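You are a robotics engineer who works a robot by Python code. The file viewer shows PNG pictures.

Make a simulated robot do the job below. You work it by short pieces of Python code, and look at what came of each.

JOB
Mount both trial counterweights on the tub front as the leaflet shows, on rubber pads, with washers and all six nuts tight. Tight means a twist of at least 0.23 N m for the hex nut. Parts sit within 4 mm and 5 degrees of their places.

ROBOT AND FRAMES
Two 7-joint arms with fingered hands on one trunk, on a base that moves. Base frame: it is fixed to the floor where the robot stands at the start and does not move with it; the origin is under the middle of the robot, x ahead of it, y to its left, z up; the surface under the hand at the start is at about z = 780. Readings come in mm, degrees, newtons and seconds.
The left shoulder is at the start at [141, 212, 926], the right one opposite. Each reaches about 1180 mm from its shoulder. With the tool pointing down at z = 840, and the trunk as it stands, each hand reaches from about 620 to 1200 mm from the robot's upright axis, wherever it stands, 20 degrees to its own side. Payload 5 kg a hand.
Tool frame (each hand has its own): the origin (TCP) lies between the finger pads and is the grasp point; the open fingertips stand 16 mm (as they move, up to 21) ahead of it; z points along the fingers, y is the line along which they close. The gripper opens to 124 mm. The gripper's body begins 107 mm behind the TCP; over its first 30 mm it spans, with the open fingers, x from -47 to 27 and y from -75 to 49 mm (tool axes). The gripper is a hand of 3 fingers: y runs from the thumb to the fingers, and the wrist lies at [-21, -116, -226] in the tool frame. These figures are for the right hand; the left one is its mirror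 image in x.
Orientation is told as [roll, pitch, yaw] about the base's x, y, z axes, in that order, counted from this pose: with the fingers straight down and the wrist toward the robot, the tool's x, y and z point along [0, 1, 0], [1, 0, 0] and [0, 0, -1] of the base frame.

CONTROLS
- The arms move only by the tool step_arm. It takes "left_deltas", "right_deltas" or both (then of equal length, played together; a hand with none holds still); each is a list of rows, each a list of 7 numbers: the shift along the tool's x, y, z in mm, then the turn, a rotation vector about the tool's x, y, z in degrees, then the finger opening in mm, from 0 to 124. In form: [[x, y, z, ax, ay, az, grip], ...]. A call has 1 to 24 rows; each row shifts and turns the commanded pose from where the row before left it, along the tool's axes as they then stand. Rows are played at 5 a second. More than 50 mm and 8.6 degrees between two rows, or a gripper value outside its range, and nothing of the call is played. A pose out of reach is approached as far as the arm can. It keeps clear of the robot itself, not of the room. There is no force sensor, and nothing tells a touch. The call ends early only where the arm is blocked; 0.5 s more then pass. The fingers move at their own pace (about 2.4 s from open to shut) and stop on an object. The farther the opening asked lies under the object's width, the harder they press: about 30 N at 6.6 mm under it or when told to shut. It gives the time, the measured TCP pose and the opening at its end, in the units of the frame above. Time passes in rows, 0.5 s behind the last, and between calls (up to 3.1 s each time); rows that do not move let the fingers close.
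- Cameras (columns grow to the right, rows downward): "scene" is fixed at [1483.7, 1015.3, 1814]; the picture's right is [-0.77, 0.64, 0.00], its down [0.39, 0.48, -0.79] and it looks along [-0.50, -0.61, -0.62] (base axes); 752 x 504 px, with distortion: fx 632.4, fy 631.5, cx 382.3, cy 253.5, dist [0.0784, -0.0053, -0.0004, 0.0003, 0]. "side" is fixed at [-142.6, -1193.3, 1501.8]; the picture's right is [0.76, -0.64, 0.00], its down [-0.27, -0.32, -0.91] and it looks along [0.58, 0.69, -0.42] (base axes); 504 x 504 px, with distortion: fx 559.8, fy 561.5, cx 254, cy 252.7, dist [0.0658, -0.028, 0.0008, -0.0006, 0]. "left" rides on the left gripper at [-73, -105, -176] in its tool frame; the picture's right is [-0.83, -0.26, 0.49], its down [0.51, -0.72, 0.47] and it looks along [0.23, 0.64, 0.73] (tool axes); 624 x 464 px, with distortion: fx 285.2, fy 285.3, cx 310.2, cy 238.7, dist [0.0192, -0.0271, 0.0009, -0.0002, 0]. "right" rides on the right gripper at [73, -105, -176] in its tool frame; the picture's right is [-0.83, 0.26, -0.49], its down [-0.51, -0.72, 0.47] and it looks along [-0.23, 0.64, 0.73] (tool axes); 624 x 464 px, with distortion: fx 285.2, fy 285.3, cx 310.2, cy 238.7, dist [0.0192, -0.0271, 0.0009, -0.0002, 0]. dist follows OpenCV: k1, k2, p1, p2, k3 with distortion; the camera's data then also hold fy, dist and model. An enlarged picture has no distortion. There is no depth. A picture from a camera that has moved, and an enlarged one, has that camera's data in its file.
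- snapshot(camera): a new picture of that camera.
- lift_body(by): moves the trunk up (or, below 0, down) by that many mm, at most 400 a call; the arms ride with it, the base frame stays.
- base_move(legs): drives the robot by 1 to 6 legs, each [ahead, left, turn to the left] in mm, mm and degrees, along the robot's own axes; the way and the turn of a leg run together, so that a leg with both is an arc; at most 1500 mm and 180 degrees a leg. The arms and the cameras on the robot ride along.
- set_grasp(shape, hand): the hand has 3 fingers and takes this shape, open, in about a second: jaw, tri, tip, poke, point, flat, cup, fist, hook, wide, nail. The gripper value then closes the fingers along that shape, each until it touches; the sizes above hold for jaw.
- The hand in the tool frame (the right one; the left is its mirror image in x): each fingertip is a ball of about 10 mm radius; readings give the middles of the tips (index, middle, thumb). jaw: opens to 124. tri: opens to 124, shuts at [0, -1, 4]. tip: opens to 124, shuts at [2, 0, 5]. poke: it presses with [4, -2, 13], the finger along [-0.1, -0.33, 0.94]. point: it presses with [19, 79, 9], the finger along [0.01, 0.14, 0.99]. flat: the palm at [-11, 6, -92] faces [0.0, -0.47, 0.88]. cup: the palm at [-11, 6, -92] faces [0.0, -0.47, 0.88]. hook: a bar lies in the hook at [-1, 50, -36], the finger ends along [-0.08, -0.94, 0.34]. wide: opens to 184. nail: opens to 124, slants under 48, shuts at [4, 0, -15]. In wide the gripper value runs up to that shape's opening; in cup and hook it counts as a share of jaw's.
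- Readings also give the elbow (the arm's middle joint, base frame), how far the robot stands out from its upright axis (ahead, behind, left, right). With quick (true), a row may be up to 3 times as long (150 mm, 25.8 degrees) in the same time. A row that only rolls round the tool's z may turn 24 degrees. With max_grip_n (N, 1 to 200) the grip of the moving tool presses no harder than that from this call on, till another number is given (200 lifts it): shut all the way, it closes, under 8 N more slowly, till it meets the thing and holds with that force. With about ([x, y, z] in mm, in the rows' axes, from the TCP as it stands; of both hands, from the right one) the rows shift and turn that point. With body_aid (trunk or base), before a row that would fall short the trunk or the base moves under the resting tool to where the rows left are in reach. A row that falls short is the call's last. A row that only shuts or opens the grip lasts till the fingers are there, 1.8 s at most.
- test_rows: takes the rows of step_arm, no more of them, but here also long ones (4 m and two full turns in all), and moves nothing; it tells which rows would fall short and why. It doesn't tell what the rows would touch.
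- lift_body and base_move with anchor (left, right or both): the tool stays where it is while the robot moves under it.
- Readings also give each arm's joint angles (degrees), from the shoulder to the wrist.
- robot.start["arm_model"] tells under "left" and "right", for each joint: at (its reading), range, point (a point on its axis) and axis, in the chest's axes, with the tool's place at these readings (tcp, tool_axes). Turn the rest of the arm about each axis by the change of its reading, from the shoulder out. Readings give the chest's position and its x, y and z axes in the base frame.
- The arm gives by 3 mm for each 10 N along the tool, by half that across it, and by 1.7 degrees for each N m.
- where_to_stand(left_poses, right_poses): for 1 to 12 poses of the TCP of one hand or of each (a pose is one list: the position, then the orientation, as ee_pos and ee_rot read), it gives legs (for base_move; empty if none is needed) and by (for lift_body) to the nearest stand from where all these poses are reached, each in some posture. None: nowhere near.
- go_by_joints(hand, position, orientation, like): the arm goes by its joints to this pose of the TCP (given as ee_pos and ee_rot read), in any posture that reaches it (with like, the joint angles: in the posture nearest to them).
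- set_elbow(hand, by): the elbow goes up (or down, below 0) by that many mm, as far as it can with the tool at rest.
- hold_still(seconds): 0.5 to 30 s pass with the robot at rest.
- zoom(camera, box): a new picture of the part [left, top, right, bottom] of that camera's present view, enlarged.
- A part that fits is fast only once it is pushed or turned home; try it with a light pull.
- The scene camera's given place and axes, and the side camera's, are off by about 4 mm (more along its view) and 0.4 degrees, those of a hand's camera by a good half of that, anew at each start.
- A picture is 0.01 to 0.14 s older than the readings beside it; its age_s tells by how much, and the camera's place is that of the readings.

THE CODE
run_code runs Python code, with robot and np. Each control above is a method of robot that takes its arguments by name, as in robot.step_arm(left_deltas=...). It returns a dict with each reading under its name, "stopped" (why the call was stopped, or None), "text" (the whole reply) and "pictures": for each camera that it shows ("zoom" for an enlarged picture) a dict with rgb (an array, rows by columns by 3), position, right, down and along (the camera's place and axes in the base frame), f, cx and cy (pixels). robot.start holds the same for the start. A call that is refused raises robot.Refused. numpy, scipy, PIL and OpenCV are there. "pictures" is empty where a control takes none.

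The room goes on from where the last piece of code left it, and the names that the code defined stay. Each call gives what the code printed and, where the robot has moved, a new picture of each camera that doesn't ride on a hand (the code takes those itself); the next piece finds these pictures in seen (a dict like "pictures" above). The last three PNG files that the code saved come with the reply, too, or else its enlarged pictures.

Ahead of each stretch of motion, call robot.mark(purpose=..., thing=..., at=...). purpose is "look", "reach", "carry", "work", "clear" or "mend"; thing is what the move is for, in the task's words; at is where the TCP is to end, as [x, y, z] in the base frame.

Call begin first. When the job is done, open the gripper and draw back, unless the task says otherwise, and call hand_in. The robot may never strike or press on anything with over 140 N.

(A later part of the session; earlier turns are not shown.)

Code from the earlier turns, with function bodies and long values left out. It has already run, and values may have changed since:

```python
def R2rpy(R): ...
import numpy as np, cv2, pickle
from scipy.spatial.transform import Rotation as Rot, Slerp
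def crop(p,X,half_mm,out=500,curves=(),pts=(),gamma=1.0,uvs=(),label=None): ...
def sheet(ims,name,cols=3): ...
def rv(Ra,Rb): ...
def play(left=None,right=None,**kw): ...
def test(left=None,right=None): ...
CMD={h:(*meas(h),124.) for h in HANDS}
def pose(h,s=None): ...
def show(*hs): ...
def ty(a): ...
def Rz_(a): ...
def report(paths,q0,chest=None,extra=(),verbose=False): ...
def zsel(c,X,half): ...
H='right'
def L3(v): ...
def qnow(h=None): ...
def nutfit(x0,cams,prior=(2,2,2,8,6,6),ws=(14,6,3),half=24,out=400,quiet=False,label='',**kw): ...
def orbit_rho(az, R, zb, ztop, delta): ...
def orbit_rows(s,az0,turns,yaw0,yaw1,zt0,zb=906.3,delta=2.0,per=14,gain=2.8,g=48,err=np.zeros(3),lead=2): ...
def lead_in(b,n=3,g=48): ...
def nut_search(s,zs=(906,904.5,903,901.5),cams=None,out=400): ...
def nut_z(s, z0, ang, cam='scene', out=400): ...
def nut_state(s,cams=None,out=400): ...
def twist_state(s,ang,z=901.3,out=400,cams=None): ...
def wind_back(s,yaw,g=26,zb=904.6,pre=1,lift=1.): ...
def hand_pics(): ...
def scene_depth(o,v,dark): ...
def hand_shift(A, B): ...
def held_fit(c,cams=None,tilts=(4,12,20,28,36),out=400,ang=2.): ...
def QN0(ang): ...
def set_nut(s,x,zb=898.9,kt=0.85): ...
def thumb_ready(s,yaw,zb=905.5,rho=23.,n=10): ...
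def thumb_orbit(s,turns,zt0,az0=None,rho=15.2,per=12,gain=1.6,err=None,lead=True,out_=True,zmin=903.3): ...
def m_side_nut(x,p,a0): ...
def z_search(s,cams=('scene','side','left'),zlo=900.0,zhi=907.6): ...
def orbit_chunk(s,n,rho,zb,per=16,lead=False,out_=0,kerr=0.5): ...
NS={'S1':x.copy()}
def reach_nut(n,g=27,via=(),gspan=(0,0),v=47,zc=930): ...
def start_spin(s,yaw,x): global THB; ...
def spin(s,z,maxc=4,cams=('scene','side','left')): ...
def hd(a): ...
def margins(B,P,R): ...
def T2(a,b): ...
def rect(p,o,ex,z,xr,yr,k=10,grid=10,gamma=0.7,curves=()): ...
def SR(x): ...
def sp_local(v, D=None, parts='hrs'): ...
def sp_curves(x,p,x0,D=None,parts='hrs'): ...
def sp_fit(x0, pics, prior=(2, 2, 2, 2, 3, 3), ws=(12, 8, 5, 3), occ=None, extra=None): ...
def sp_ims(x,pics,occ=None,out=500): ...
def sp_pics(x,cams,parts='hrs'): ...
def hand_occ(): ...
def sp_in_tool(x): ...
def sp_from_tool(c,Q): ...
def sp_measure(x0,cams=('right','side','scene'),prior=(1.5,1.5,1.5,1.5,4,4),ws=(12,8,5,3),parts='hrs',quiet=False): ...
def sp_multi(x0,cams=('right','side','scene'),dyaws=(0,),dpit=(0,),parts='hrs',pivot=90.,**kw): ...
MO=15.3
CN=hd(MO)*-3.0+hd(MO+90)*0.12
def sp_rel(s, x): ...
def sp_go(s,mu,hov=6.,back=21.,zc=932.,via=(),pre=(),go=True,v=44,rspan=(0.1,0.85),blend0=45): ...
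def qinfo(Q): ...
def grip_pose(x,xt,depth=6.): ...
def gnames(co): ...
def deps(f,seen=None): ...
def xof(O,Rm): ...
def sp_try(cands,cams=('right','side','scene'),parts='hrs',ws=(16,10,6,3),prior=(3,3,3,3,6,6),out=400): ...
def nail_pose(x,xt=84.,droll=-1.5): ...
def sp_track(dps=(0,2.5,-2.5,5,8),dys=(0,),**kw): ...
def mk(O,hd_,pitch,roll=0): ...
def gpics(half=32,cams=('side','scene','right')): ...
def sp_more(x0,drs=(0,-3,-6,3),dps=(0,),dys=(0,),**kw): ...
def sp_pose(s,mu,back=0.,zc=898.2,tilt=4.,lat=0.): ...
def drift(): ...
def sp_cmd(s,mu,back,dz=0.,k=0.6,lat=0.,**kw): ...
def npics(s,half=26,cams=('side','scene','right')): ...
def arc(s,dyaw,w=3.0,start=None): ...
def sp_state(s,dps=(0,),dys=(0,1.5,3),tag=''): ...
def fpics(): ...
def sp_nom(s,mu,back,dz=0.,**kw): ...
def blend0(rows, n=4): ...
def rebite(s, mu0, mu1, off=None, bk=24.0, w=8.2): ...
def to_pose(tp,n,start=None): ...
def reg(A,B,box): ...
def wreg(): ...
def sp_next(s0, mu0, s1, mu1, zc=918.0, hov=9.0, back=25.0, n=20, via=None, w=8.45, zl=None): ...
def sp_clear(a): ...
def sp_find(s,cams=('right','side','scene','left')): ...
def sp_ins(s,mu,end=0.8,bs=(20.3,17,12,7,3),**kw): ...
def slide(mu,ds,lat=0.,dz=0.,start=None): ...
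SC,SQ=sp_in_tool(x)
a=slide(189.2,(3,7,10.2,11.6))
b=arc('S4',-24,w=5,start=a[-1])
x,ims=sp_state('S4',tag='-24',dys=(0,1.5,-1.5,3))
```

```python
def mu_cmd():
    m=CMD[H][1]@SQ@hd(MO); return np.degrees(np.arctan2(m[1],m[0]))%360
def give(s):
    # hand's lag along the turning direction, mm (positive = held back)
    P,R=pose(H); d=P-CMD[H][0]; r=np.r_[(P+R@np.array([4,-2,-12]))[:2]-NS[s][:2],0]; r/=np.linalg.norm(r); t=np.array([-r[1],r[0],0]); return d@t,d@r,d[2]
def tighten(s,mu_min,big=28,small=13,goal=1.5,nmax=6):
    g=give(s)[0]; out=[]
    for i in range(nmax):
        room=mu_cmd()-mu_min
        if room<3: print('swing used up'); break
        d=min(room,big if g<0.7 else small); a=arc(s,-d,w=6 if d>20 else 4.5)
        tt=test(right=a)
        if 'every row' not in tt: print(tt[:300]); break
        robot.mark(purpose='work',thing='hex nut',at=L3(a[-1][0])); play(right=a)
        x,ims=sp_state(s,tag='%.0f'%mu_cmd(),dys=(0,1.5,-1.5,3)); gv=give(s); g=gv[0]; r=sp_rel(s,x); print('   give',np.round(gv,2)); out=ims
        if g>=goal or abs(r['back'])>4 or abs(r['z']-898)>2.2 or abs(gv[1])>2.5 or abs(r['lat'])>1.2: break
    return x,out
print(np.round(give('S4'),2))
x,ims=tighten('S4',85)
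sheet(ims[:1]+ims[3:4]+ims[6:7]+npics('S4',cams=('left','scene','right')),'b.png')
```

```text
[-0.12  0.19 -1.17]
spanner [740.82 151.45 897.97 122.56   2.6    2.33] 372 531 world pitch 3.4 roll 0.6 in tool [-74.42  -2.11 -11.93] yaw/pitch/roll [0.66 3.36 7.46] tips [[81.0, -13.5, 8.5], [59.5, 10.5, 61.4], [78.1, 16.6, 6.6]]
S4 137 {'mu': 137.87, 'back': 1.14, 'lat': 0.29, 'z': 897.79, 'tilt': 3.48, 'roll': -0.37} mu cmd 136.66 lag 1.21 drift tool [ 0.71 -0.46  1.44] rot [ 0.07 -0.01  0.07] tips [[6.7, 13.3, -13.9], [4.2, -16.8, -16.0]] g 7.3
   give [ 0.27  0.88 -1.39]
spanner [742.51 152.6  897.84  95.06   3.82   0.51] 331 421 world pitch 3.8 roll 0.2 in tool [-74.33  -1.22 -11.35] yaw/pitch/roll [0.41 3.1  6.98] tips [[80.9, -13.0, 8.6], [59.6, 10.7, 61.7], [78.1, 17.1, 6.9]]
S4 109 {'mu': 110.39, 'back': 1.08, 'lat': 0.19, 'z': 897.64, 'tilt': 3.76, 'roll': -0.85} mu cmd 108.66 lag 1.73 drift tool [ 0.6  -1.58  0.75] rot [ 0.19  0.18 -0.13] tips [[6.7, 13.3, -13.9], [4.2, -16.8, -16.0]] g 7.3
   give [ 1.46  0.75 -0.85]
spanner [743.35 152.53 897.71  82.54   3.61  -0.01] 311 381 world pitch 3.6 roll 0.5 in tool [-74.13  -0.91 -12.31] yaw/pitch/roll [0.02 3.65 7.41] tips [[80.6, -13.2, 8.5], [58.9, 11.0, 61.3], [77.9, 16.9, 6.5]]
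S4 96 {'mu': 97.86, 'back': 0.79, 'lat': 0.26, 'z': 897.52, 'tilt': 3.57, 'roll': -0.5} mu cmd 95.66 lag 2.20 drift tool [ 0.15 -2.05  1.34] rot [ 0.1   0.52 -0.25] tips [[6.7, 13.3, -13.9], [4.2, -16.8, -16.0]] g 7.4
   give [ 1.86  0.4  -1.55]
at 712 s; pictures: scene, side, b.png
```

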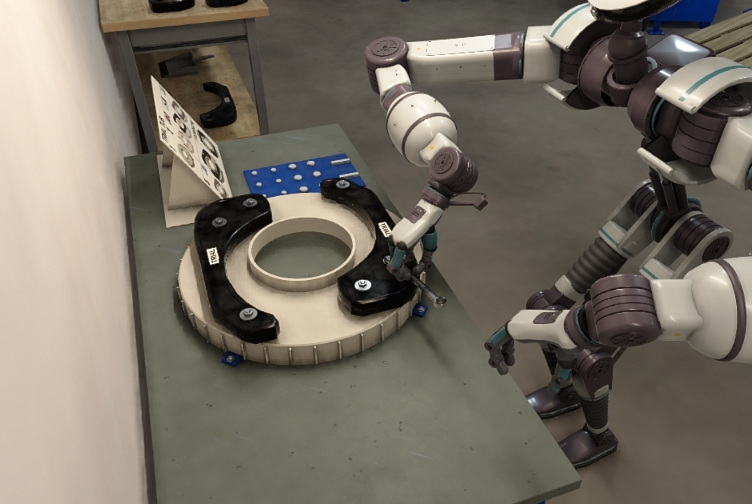

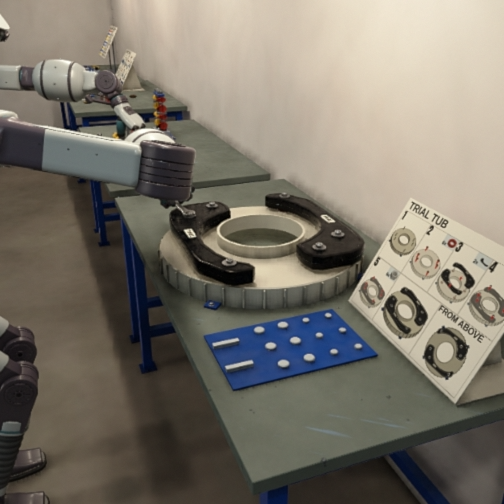

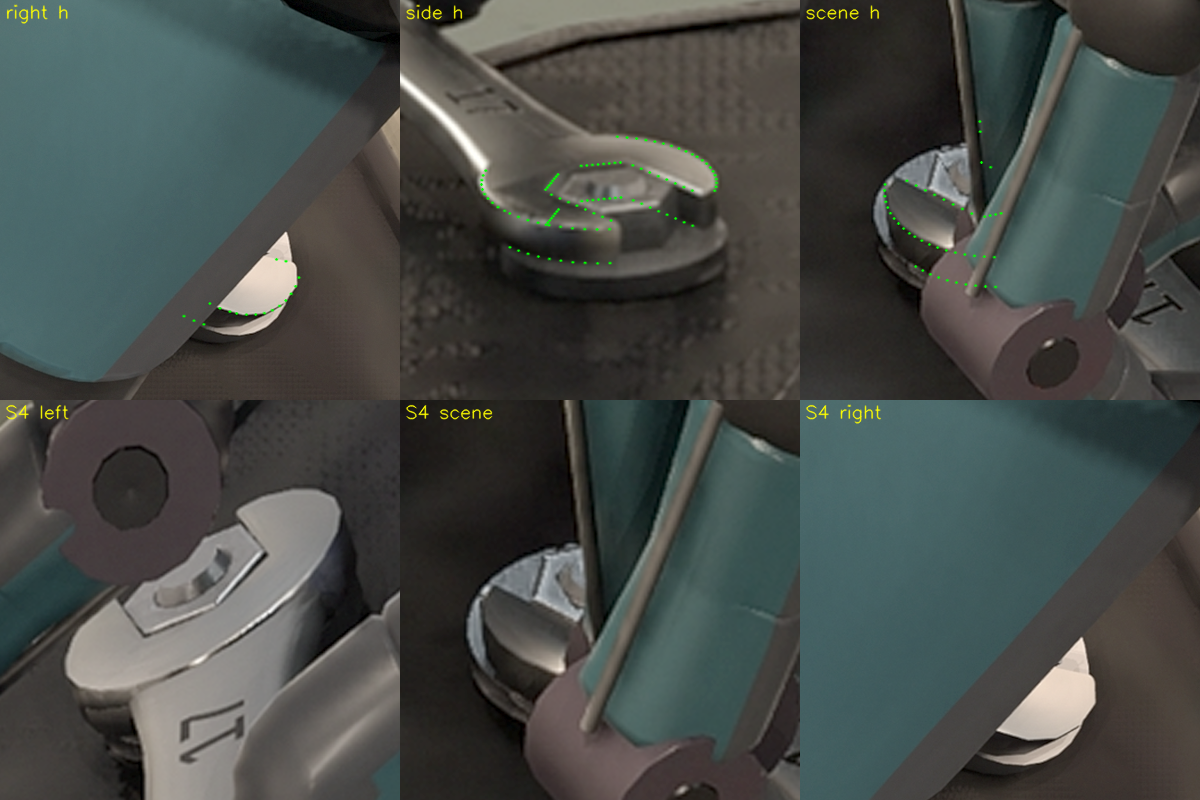

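```python
def nut_ang(s,camsets=(('scene',),('left',),('side',),('right',)),a0s=(-4,4),z=901.,show_=True):
    o=[];res=[]
    for cams in camsets:
        for d in a0s:
            try:
                r=nutfit(np.array([*NS[s][:2],z,NS[s][3]+d,0,0]),cams,prior=(1.,1.,0.3,10,0.2,0.2),ws=(8,5,3),label=s+' '+'+'.join(cams),quiet=True)
                res.append((cams,r[0].round(2).tolist(),r[1]))
            except Exception as e: res.append((cams,str(e)[:40])); r=None
        if r is not None and len(r[-1]): o+=list(r[-1])[:1]
    for q in res: print(q)
    return o
o=nut_ang('S5'); sheet(o,'a.png',cols=4)
```

```text
(('scene',), [847.22, 175.89, 901.03, 28.55, 0.03, -0.01], array([-38.14,  98.44,   1.07]))
(('scene',), [847.62, 175.86, 901.02, 31.08, 0.04, -0.03], array([-38.12,  98.84,   1.12]))
(('left',), [846.17, 183.01, 904.91, 33.01, -1.35, -0.05], array([-30.77,  96.9 ,  -2.13]))
(('left',), [846.19, 182.9, 904.85, 33.08, -1.37, -0.05], array([-30.88,  96.94,  -2.08]))
(('side',), [847.89, 176.13, 901.1, 31.03, 2.6, -0.08], array([-37.81,  99.08,   1.11]))
(('side',), [847.89, 176.13, 901.1, 31.07, 2.61, -0.08], array([-37.82,  99.07,   1.12]))
(('right',), [848.09, 176.01, 901.05, 31.77, -0.01, -0.01], array([-37.91,  99.28,   1.18]))
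(('right',), [848.0, 175.95, 901.05, 39.82, -0.0, -0.01], array([-37.99,  99.2 ,   1.16]))
at 712 s; pictures: a.png
```

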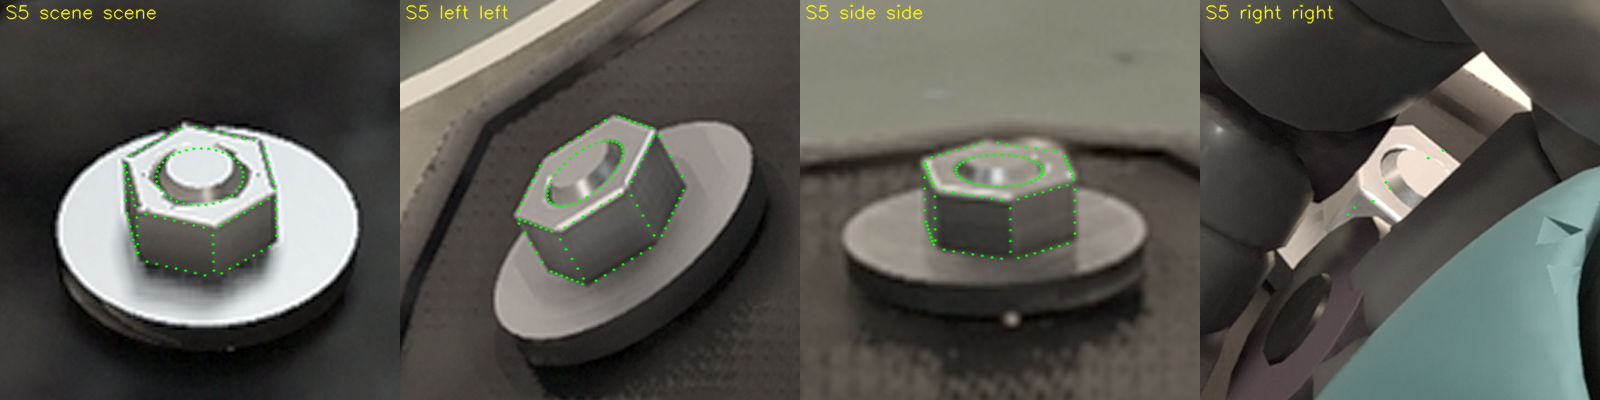

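```python
NS['S5']=np.array([847.8,176.05,901.1,31.3,0,0])
SCp,SQp=sp_in_tool(x)
SC=(SC+SCp)/2; SQ=Rot.from_matrix([SQ,SQp]).mean().as_matrix(); print(SC,qinfo(SQ))
def sp_clear(a):
    xg=-SC[0]+5
    pts=[(-14,-9,-3.1),(-14,5,-3.1),(0,18,-3.1),(0,-18,-3.1),(30,0,-2.5),(60,0,-2.5),(xg,-13,-5),(xg,16,-7),(xg,-40,3),(xg,41,3),(120,0,-2.5),(150,0,-2.5),(188,0,-5.5)]
    out=[]
    for i,q in enumerate(a):
        W=np.array([q[0]+q[1]@(SC+SQ@np.array(u)) for u in pts])
        for k in NS:
            dd=np.hypot(*(W[:,:2]-NS[k][:2]).T); m=dd<26
            if m.any(): j=np.where(m)[0][W[m,2].argmin()]; out.append((i,k,j,int(dd[j]),round(float(W[j,2]),1)))
    return [(i,k,int(j),d,z) for i,k,j,d,z in out if z<910]
a=sp_next('S4',101.3,'S5',181.3,zc=913,hov=3.,back=25,n=12); print(len(a),report({H:a},{H:qnow()}),test(right=a)[:40]); print(sp_clear(a))
print('first step',((a[0][0]-CMD[H][0])@CMD[H][1]).round(1),rv(CMD[H][1],a[0][1]).round(1))
for q in a: print(q[0].round(0),R2rpy(q[1]).round(0)[2],(q[0]+q[1]@SC).round(0),end=' ; ')
b=[sp_nom('S5',181.3,20),sp_nom('S5',181.3,10),sp_nom('S5',181.3,0)]; b+=arc('S5',-170,w=6,start=b[-1]); print('\n',report({H:a+b},{H:qnow()}),[c for c in sp_clear(b) if c[1]!='S5'])
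```

```text
[-73.79  -1.94 -12.19] [0.98 3.56 7.84]
16  | right margin 16 (j4) room 140 dq 21.8 err 0.0 end [114, 39, -100, 101, 122, -48, -48] every row is in reach
right fingertips a
[(0, 'S4', 0, 13, 894.2), (1, 'S4', 0, 8, 894.2), (2, 'S4', 0, 5, 895.7), (3, 'S4', 0, 12, 901.2), (4, 'S4', 0, 13, 907.1), (13, 'S5', 0, 15, 909.3), (14, 'S5', 0, 13, 904.2), (15, 'S5', 0, 13, 897.2)]
first step [-0.2 -5.7 -0.2] [0.6 0.1 4.1]
[751. 227. 896.] -4.0 [743. 152. 898.] ; [749. 232. 896.] -4.0 [742. 158. 898.] ; [747. 241. 897.] -4.0 [741. 166. 900.] ; [744. 250. 903.] -3.0 [738. 175. 905.] ; [744. 248. 909.] 1.0 [743. 173. 911.] ; [744. 244. 913.] 8.0 [752. 170. 915.] ; [745. 240. 913.] 15.0 [762. 167. 915.] ; [745. 234. 913.] 23.0 [772. 165. 915.] ; [745. 228. 913.] 31.0 [782. 163. 915.] ; [746. 222. 913.] 38.0 [790. 162. 915.] ; [746. 216. 913.] 46.0 [798. 162. 915.] ; [747. 210. 913.] 54.0 [806. 164. 915.] ; [747. 204. 913.] 61.0 [812. 167. 915.] ; [747. 200. 911.] 69.0 [816. 171. 914.] ; [748. 197. 906.] 75.0 [819. 175. 908.] ; [748. 195. 899.] 76.0 [820. 176. 901.] ; 
  | right margin 3 (j6) room 135 dq 21.8 err 0.0 end [114, 5, -100, 77, 59, -112, 146] [(0, 'S4', 9, 8, 907.5), (1, 'S4', 9, 8, 907.5), (2, 'S4', 9, 16, 907.5), (3, 'S4', 9, 17, 907.5), (4, 'S4', 9, 21, 907.5)]
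at 712 s; pictures: scene, side
```

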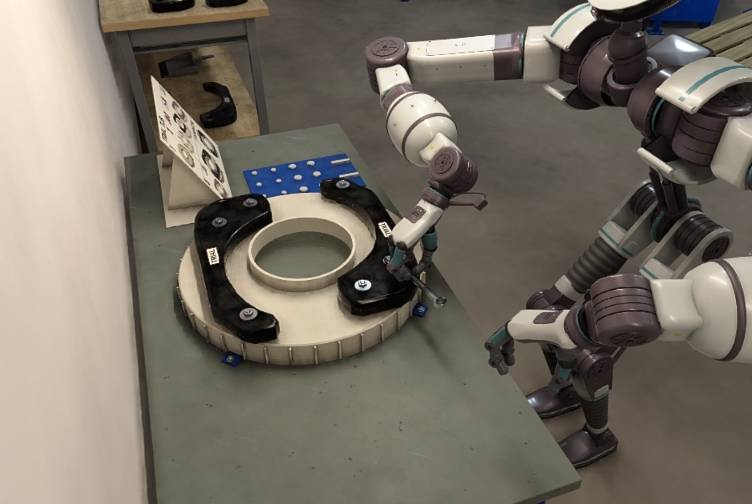

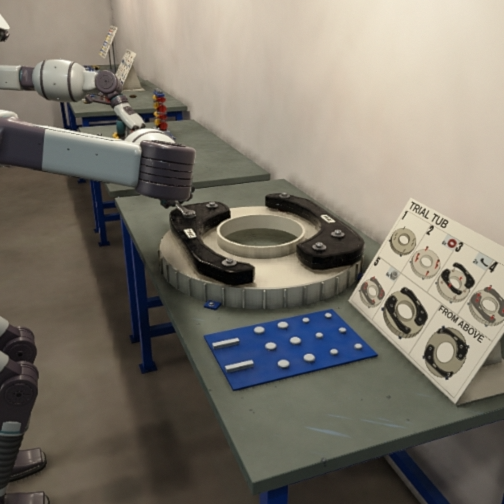

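```python
Rs=SR(x); O_=np.array(x[:3])
cv=[np.array([O_+Rs@np.array([78.,yy,zz]) for yy in np.arange(-60,61,2.)]) for zz in (0,10)]
pts=[O_+Rs@np.array([78.,yy,0]) for yy in (-40,-20,0,20,40)]
G=O_+Rs@np.array([78.,10,8]); o=[]
for c in ('left','scene','side','right'):
    p=zsel(c,G,70); o.append(crop(p,G,55,out=600,gamma=0.7,label=c,curves=cv,pts=pts))
sheet(o,'a.png',cols=2)
```

```text
at 712 s; pictures: a.png
```

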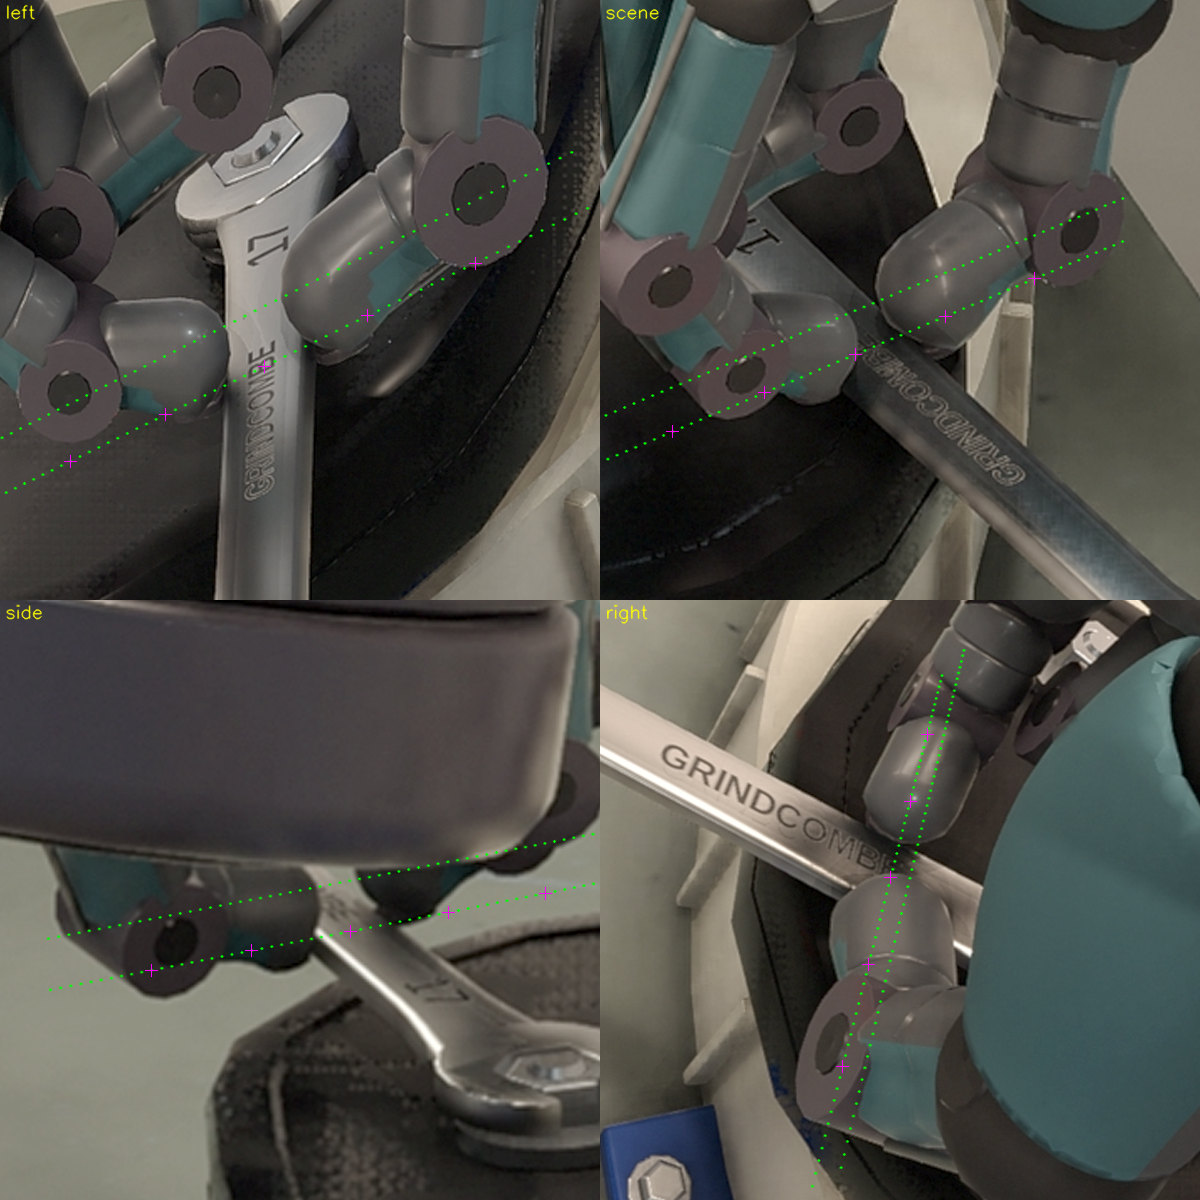

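```python
TILT=dict(S1=(898.3,4.5),S2=(898.6,7.),S3=(898.6,7.),S4=(898.2,4.),S5=(898.6,7.),S6=(898.2,4.))
def sp_pose(s,mu,back=0.,zc=None,tilt=None,lat=0.):
    zc=TILT[s][0] if zc is None else zc; tilt=TILT[s][1] if tilt is None else tilt
    Rs=Rz_(mu)@ty(-tilt)@Rz_(-MO); O=np.r_[NS[s][:2],zc]+back*hd(mu)+lat*hd(mu+90)-Rs@CN; Rh=Rs@SQ.T
    return O-Rh@SC,Rh
def sp_next(s0,mu0,s1,mu1,zc=918.,hov=9.,back=25.,n=20,via=None,w=8.4):
    pre=[sp_nom(s0,mu0-0.6,0.6),sp_nom(s0,mu0,6),sp_nom(s0,mu0,15,1.5),sp_nom(s0,mu0+1.0,24,7)]
    p0,Ra,_=pre[-1]; p1,Rb,_=sp_nom(s1,mu1,back,hov); d=mu1-mu0-1.0
    res=Rot.from_matrix((Rz_(d)@Ra).T@Rb).as_rotvec()
    n=max(n,int(np.ceil(abs(d)/w))+1)
    k=np.ones(n); k[0]=0.6; k[-1]=0.45
    if abs(d)/(n-1.75)<w: k[0]=0.45; k[1]=0.85; k[-1]=0.25; k[-2]=0.7
    ur=np.cumsum(k)/k.sum()
    kv=np.sin(np.pi*(np.arange(n)+1.0)/(n+0.8))**0.8; up=np.cumsum(kv)/kv.sum()
    rows=[]
    for i in range(n):
        u=up[i]; c=(p0+p1)/2 if via is None else np.r_[via,0]
        p=(1-u)**2*p0+2*u*(1-u)*c+u*u*p1
        z0=min(1,(i+1)/2.5); z1=min(1,(n-1-i)/3.0)
        p[2]=zc+(p0[2]-zc)*(1-np.sin(z0*np.pi/2))+(p1[2]-zc)*(1-np.sin(z1*np.pi/2))
        rows.append((p,Rz_(d*ur[i])@Ra@Rot.from_rotvec(res*ur[i]).as_matrix(),0.))
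    return pre+rows
def sp_clear(a):
    xg=-SC[0]+5
    pts=[(-14,-9,-3.1),(-14,5,-3.1),(0,18,-3.1),(0,-18,-3.1),(30,0,-2.5),(60,0,-2.5),(xg,-13,-5),(xg,16,-7),(xg,-40,3),(xg,41,0),(120,0,-2.5),(150,0,-2.5),(188,0,-5.5)]
    out=[]
    for i,q in enumerate(a):
        W=np.array([q[0]+q[1]@(SC+SQ@np.array(u)) for u in pts])
        for k in NS:
            dd=np.hypot(*(W[:,:2]-NS[k][:2]).T); m=dd<26
            if m.any(): j=np.where(m)[0][W[m,2].argmin()]; out.append((i,k,j,int(dd[j]),round(float(W[j,2]),1)))
    return [(i,k,int(j),d,z) for i,k,j,d,z in out if z<910]
a=sp_next('S4',101.3,'S5',181.3,zc=916,hov=2.,back=24.5,n=12); print(len(a),report({H:a},{H:qnow()})); tt=test(right=a); print(tt[:30],sp_clear(a))
if 'every row' in tt:
    robot.mark(purpose='carry',thing='spanner',at=L3(a[-1][0])); play(right=a); show(H)
    x,ims=sp_find('S5',cams=('right','side','scene'))
    o=nut_ang('S5',(('scene',),('side',),('right',)))
    NS['S4'][3]=11.5; o4=nut_ang('S4',(('scene',),('side',)))
    sheet(ims[:1]+ims[3:4]+ims[6:7]+o+o4,'b.png')
```

```text
16  | right margin 16 (j4) room 140 dq 22.2 err 0.0 end [113, 38, -99, 100, 123, -51, -47]
every row is in reach
right fi [(0, 'S4', 0, 13, 894.2), (1, 'S4', 0, 8, 894.2), (2, 'S4', 0, 5, 895.7), (3, 'S4', 0, 12, 901.2), (4, 'S4', 0, 13, 908.7), (13, 'S5', 0, 15, 908.2), (14, 'S5', 0, 13, 902.9), (15, 'S5', 0, 13, 896.0)]
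right p [747.9 195.7 901. ] rpy [10.4 -5.9 76.3] dp [-0.29  0.51 -1.33] dr [-0.12  0.19  0.19] g 7.4 tips [[6.7, 13.3, -13.9], [-11.4, -3.9, -70.6], [4.7, -17.3, -15.8]] q [114, 38, -100, 100, 123, -51, -47] elb [436.0, -227.0, 1195.0]
stop 261 t 715.6 chest [197.6, 359.4, 1238.3] base [142.7, 379.4, -18.7]
spanner [819.12 173.04 899.83 163.8   -0.67   6.7 ] 403 514 world pitch 6.2 roll 2.5 in tool [-73.48  -5.27 -12.88] yaw/pitch/roll [3.29 4.45 8.09] tips [[80.8, -12.8, 9.1], [57.4, 10.7, 61.5], [76.9, 17.6, 6.6]]
spanner [819.1  173.05 899.78 163.79  -0.58   6.69] 416 508 world pitch 6.3 roll 2.4 in tool [-73.47  -5.27 -12.84] yaw/pitch/roll [3.3  4.44 8.01] tips [[80.8, -12.8, 9.1], [57.4, 10.6, 61.5], [76.9, 17.6, 6.6]]
S5 {'mu': 179.05, 'back': 25.66, 'lat': 3.59, 'z': 899.44, 'tilt': 6.68, 'roll': 0.69}
(('scene',), [847.72, 175.68, 901.03, 31.54, 0.03, -0.01], array([-100.15,    4.12,  -18.03]))
(('scene',), [847.78, 175.74, 901.02, 31.73, 0.03, -0.0], array([-100.2 ,    4.2 ,  -18.02]))
(('side',), [847.99, 176.18, 901.09, 30.48, 0.05, -0.05], array([-100.3 ,    4.68,  -18.06]))
(('side',), [847.97, 176.19, 901.09, 30.89, 0.06, -0.05], array([-100.28,    4.68,  -18.06]))
(('right',), [844.48, 174.7, 904.79, 32.32, -0.02, -0.02], array([-96.57,   2.8 , -21.35]))
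(('right',), [844.45, 174.69, 904.81, 32.44, -0.02, -0.01], array([-96.54,   2.79, -21.37]))
(('scene',), [743.5, 148.33, 901.05, 11.54, 0.0, 0.01], array([ -5.95, -46.8 ,  -6.09]))
(('scene',), [743.52, 148.33, 901.05, 11.43, 0.0, 0.01], array([ -5.97, -46.8 ,  -6.09]))
(('side',), [743.65, 148.67, 900.43, 12.57, 0.0, -0.05], array([ -6.13, -46.5 ,  -5.45]))
(('side',), [743.67, 148.7, 900.38, 12.55, -0.0, -0.04], array([ -6.16, -46.47,  -5.41]))
at 716 s; pictures: scene, side, b.png
```

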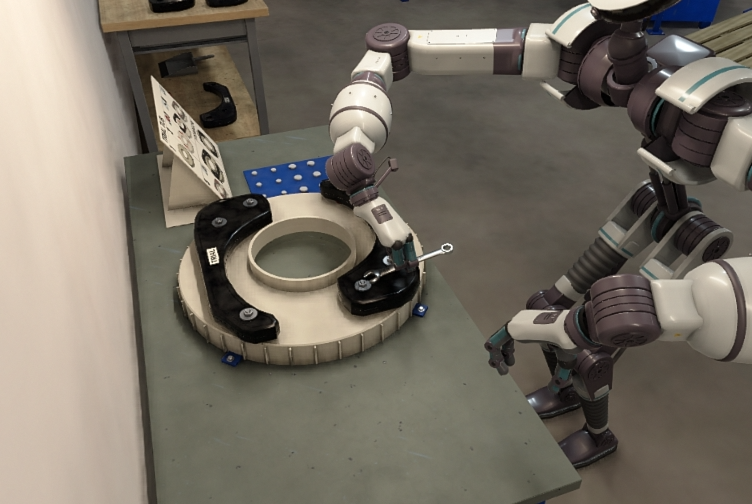

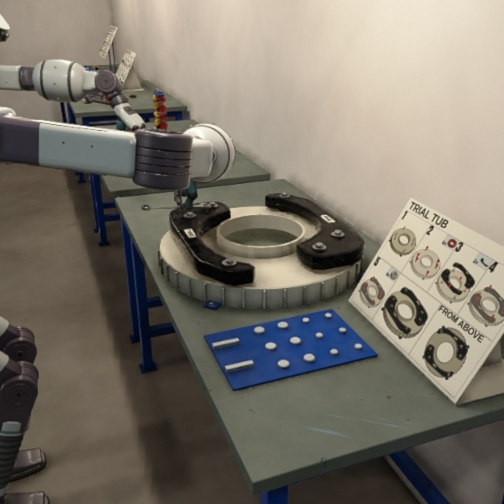

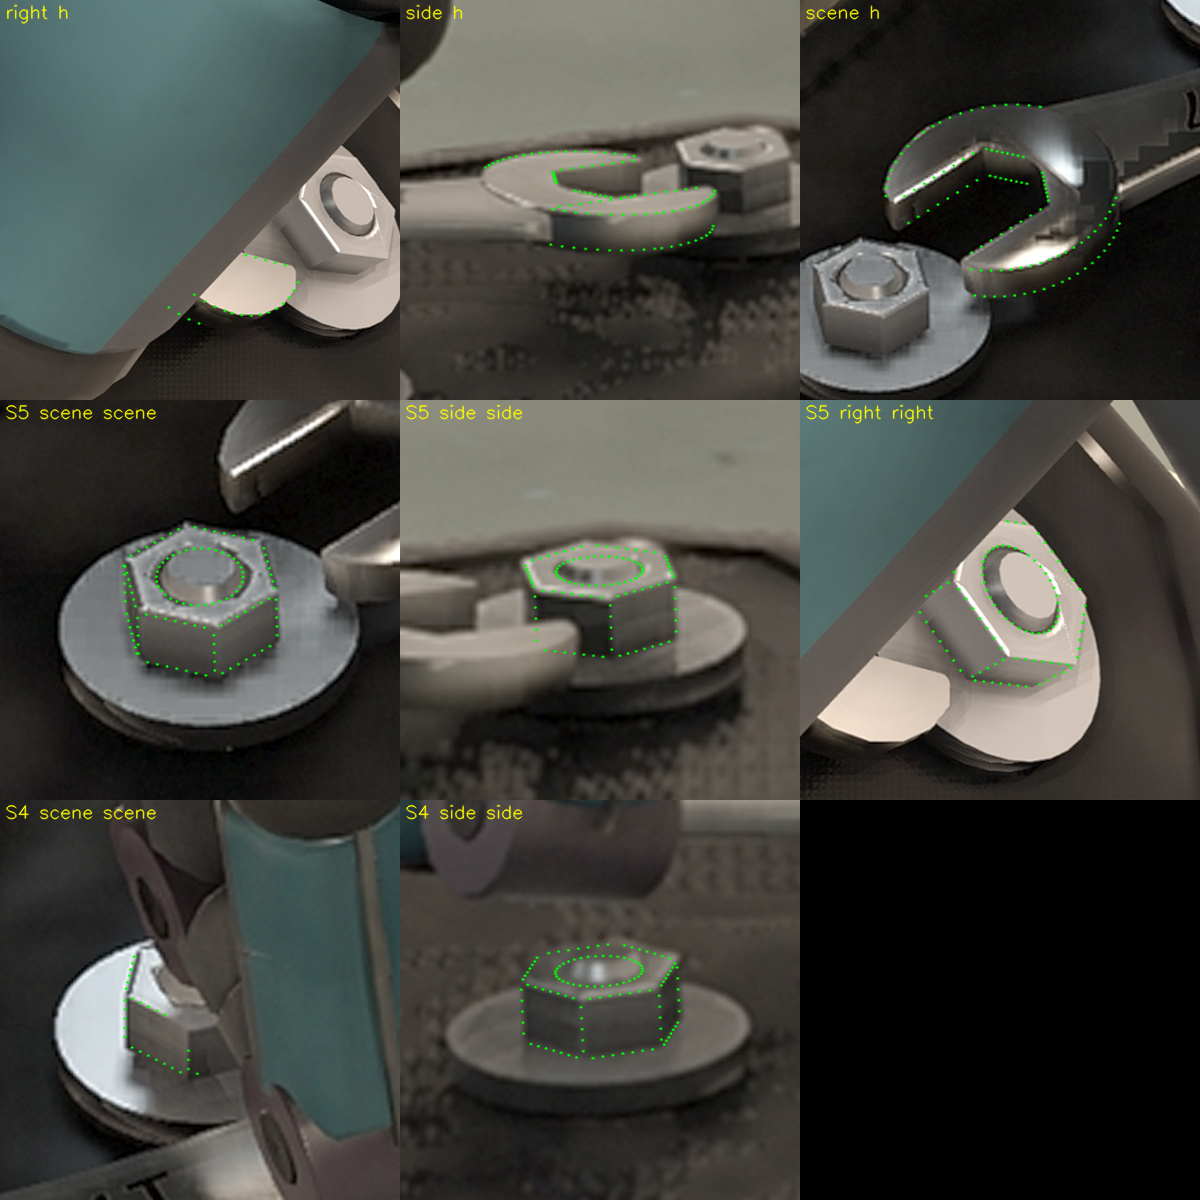

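```python
NS['S4']=np.array([743.7,148.6,900.5,12.,0,0]); NS['S5'][3]=31.6
def approach(s,mu,x,back=20.3,n=3,k=0.6):
    global SC,SQ
    SC,SQ=sp_in_tool(x)
    a=to_pose(sp_cmd(s,mu,back,0.,k=k),n)
    robot.mark(purpose='carry',thing='spanner',at=L3(a[-1][0])); play(right=a); show(H)
    x,ims=sp_find(s,cams=('right','side','scene'))
    sheet(ims[:1]+ims[3:4]+ims[6:7]+npics(s,cams=('left','scene','side')),'b.png'); return x
x=approach('S5',181.6,x)
```

```text
right p [751.9 195.5 901.2] rpy [10.7 -6.6 78.7] dp [-0.67  0.73 -0.36] dr [ 0.02 -0.11  0.06] g 7.4 tips [[6.7, 13.3, -13.9], [-11.4, -3.9, -70.6], [4.7, -17.3, -15.8]] q [113, 37, -98, 98, 125, -54, -50] elb [442.0, -221.0, 1190.0]
stop 262 t 716.6 chest [197.5, 359.2, 1238.3] base [142.7, 379.4, -18.7]
spanner [823.74 175.9  899.25 166.24  -0.34   6.9 ] 398 504 world pitch 6.6 roll 2.0 in tool [-73.27  -5.34 -12.39] yaw/pitch/roll [3.33 4.37 8.27] tips [[80.6, -12.8, 9.5], [57.2, 10.9, 61.8], [76.7, 17.6, 6.9]]
spanner [823.68 175.73 899.17 166.17  -0.15   6.88] 410 499 world pitch 6.6 roll 1.8 in tool [-73.26  -5.52 -12.33] yaw/pitch/roll [3.39 4.35 8.08] tips [[80.6, -12.9, 9.5], [57.2, 10.6, 61.9], [76.6, 17.5, 7.0]]
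S5 {'mu': -178.53, 'back': 21.14, 'lat': -0.18, 'z': 898.81, 'tilt': 6.89, 'roll': -0.03}
at 717 s; pictures: scene, side, b.png
```

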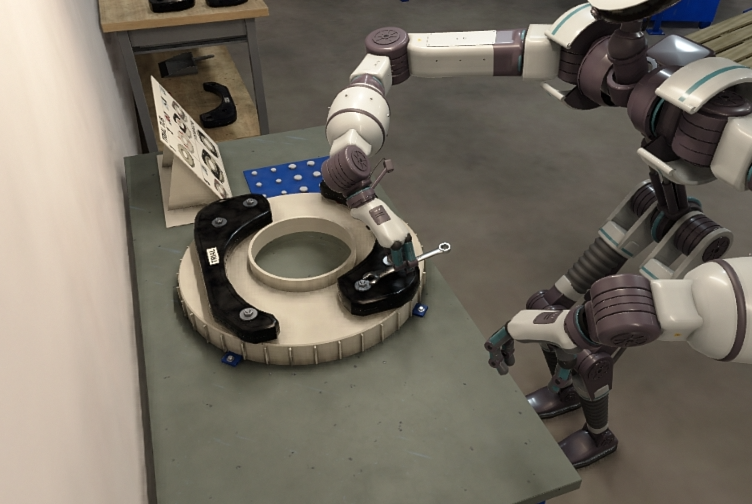

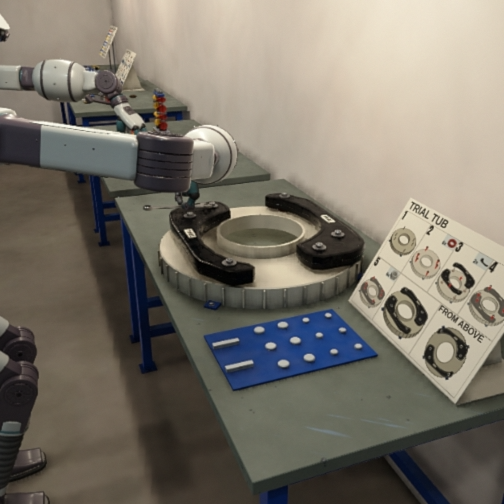

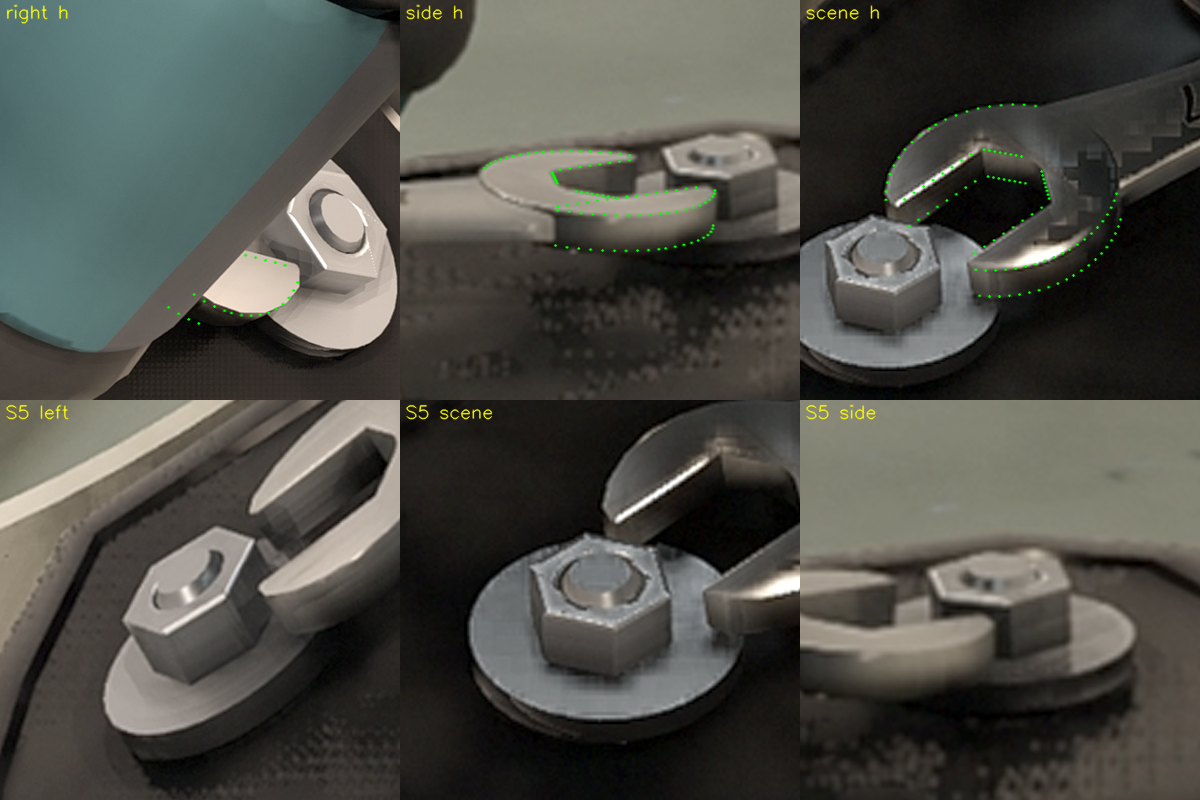

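```python
def enter(s,mu,x,aim=0.15,first=34.):
    global SC,SQ
    SC,SQ=sp_in_tool(x); r=sp_rel(s,x); d=r['back']-13.; g0=give(s)
    a=slide(mu,(d*0.27,d*0.66,d),lat=aim-r['lat'],dz=0.6*(TILT[s][0]-r['z']))
    robot.mark(purpose='work',thing='hex nut',at=L3(a[-1][0])); play(right=a)
    x,ims=sp_state(s,tag='in1',dys=(0,1,-1)); r=sp_rel(s,x); g1=give(s); print('give',np.round(g0,2),np.round(g1,2))
    ok=r['back']<14.0 and g1[1]-g0[1]<0.9 and abs(r['lat'])<0.8
    if not ok:
        print('not in'); sheet(ims[:1]+ims[3:4]+ims[6:7]+npics(s,cams=('left','scene','side')),'b.png'); return x,False
    SC,SQ=sp_in_tool(x); d=r['back']-1.3
    a=slide(mu,(d*0.26,d*0.6,d*0.88,d)); b=arc(s,-first,w=6,start=a[-1])
    robot.mark(purpose='work',thing='hex nut',at=L3(b[-1][0])); play(right=a+b)
    x,ims=sp_state(s,tag='first',dys=(0,1.5,-1.5,3)); r=sp_rel(s,x); print('   give',np.round(give(s),2))
    sheet(ims[:1]+ims[3:4]+ims[6:7]+npics(s,cams=('left','scene','side')),'b.png')
    return x,(r['back']<3.5 and abs(r['lat'])<1.)
x,ok=enter('S5',181.6,x); print(ok)
```

```text
spanner [831.67 175.59 898.92 166.06  -0.26   6.87] 407 514 world pitch 6.6 roll 1.9 in tool [-73.6   -5.33 -12.61] yaw/pitch/roll [3.47 4.38 8.13] tips [[80.9, -12.6, 9.3], [57.6, 10.9, 61.7], [77.0, 17.8, 6.7]]
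S5 in1 {'mu': -178.65, 'back': 13.15, 'lat': 0.2, 'z': 898.57, 'tilt': 6.87, 'roll': 0.1} mu cmd -178.59 lag -0.06 drift tool [1.17 0.3  1.02] rot [ 0.02 -0.12 -0.04] tips [[6.7, 13.3, -13.9], [4.7, -17.3, -15.8]] g 7.4
give [-0.61  0.79 -0.36] [-0.41  1.33 -0.74]
spanner [844.21 178.08 898.65 131.86   3.5    5.48] 437 544 world pitch 6.3 roll 1.7 in tool [-73.2  -5.6 -13.3] yaw/pitch/roll [3.53 4.97 7.68] tips [[80.6, -12.9, 9.3], [56.6, 10.1, 61.7], [76.5, 17.5, 7.0]]
S5 first {'mu': 147.16, 'back': 1.14, 'lat': 0.36, 'z': 898.31, 'tilt': 6.5, 'roll': 0.03} mu cmd 147.33 lag -0.17 drift tool [0.56 0.47 1.62] rot [0.31 0.13 0.08] tips [[6.7, 13.3, -13.9], [4.7, -17.3, -15.8]] g 7.3
   give [-0.62  0.86 -1.43]
True
at 720 s; pictures: scene, side, b.png
```

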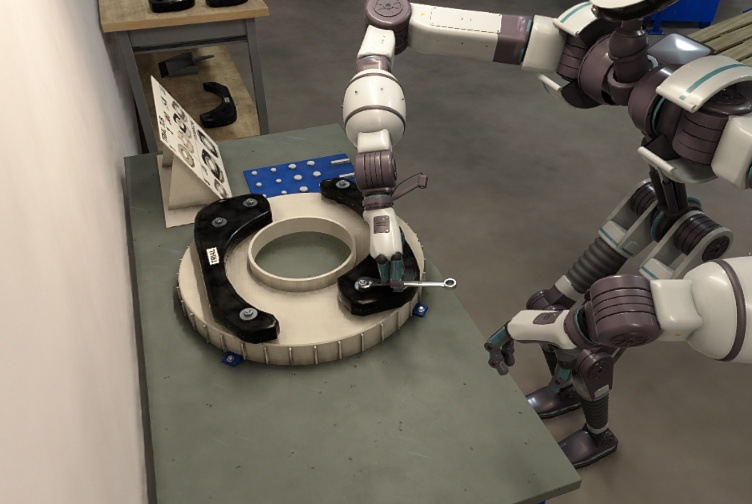

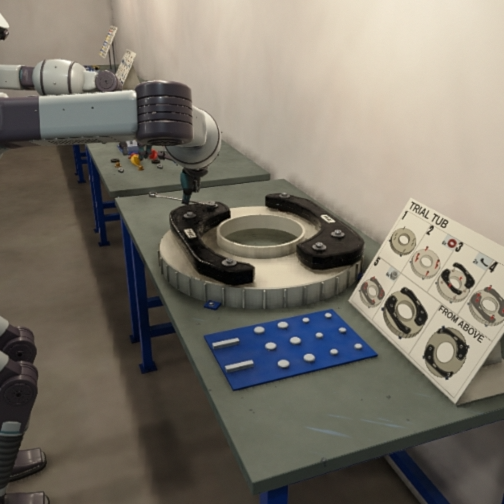

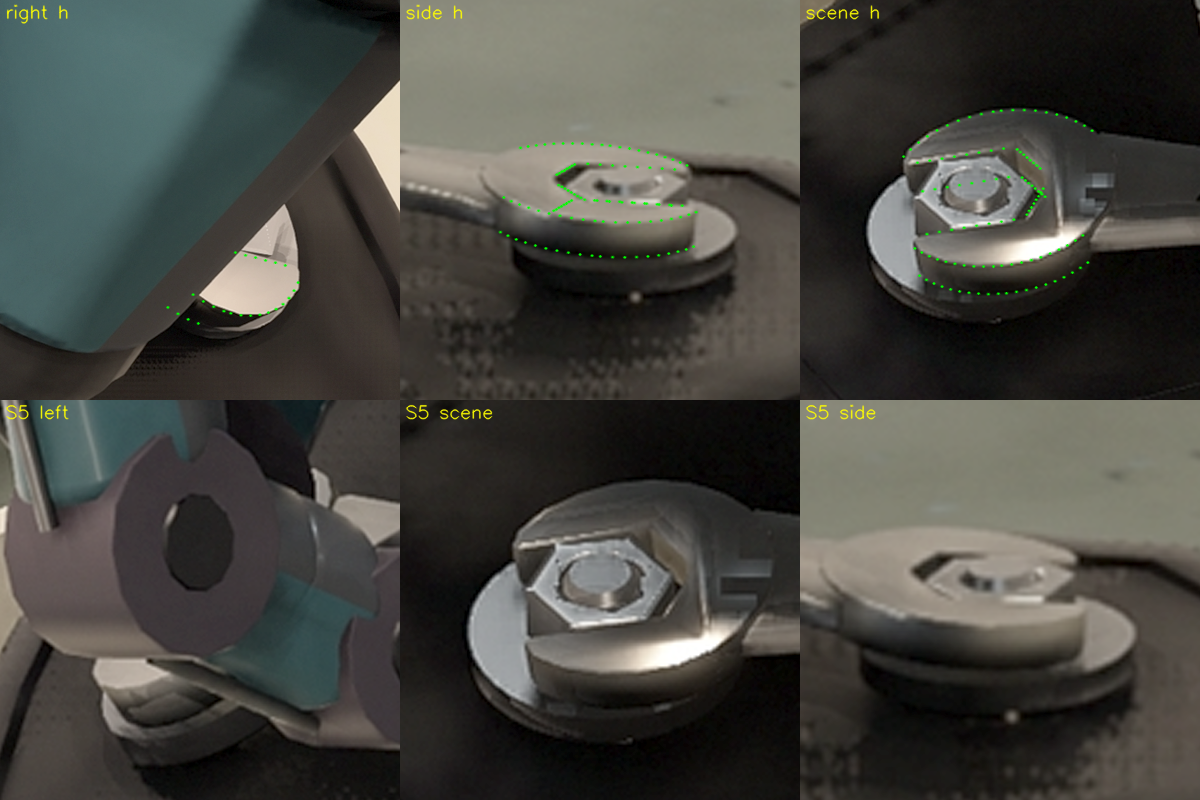

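```python
def tighten(s,mu_min,goal=1.5,nmax=7,steps=((0.1,42),(0.8,28),(9,14))):
    g=give(s)[0]; out=[]
    for i in range(nmax):
        room=mu_cmd()-mu_min
        if room<3: print('swing used up'); break
        d=min(room,[v for t,v in steps if g<t][0]); a=arc(s,-d,w=6.3 if d>20 else 4.5)
        tt=test(right=a)
        if 'every row' not in tt: print(tt[:300]); break
        robot.mark(purpose='work',thing='hex nut',at=L3(a[-1][0])); play(right=a)
        x,ims=sp_state(s,tag='%.0f'%mu_cmd(),dys=(0,1.5,-1.5,3)); gv=give(s); g=gv[0]; r=sp_rel(s,x); print('   give',np.round(gv,2)); out=ims
        if g>=goal or abs(r['back'])>4 or abs(r['z']-898)>2.2 or abs(gv[1])>2.5 or abs(r['lat'])>1.2: break
    sheet(ims[:1]+ims[3:4]+ims[6:7]+npics(s,cams=('left','scene','side')),'b.png')
    return x
x=tighten('S5',22)
```

```text
spanner [846.66 179.58 898.41  90.89   6.59   1.75] 350 431 world pitch 6.6 roll 1.6 in tool [-73.08  -4.8  -12.88] yaw/pitch/roll [2.75 4.53 7.93] tips [[80.2, -13.1, 9.2], [56.9, 10.4, 61.6], [76.6, 17.3, 6.8]]
S5 105 {'mu': 106.2, 'back': 0.73, 'lat': 0.23, 'z': 898.05, 'tilt': 6.82, 'roll': -0.16} mu cmd 105.33 lag 0.87 drift tool [ 0.03 -0.45  1.35] rot [ 0.07  0.13 -0.15] tips [[6.7, 13.3, -13.9], [4.7, -17.3, -15.8]] g 6.9
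   give [ 0.3   0.28 -1.37]
spanner [849.11 180.41 897.96  63.55   7.52  -1.33] 276 371 world pitch 7.3 roll 2.2 in tool [-73.58  -3.91 -10.57] yaw/pitch/roll [2.25 3.44 8.59] tips [[80.5, -12.7, 10.2], [58.4, 11.8, 62.6], [77.2, 17.7, 7.4]]
S5 77 {'mu': 78.84, 'back': 1.56, 'lat': -0.33, 'z': 897.56, 'tilt': 7.63, 'roll': 0.15} mu cmd 77.33 lag 1.51 drift tool [ 1.28 -1.13  0.11] rot [-0.03 -0.2  -0.19] tips [[6.7, 13.3, -13.9], [4.7, -17.3, -15.8]] g 6.9
   give [ 1.13  1.29 -0.01]
spanner [849.25 179.64 898.18  49.54   6.18  -2.77] 276 356 world pitch 6.5 roll 1.9 in tool [-73.98  -3.5  -12.31] yaw/pitch/roll [2.15 4.49 8.07] tips [[80.9, -12.5, 9.8], [57.8, 11.4, 62.0], [77.6, 17.9, 7.2]]
S5 63 {'mu': 64.83, 'back': 0.89, 'lat': 0.34, 'z': 897.82, 'tilt': 6.78, 'roll': 0.12} mu cmd 63.33 lag 1.50 drift tool [ 0.99 -2.03  1.15] rot [ 0.27  0.05 -0.18] tips [[6.7, 13.3, -13.9], [4.7, -17.3, -15.8]] g 6.9
   give [ 1.89  1.22 -1.16]
at 725 s; pictures: scene, side, b.png
```

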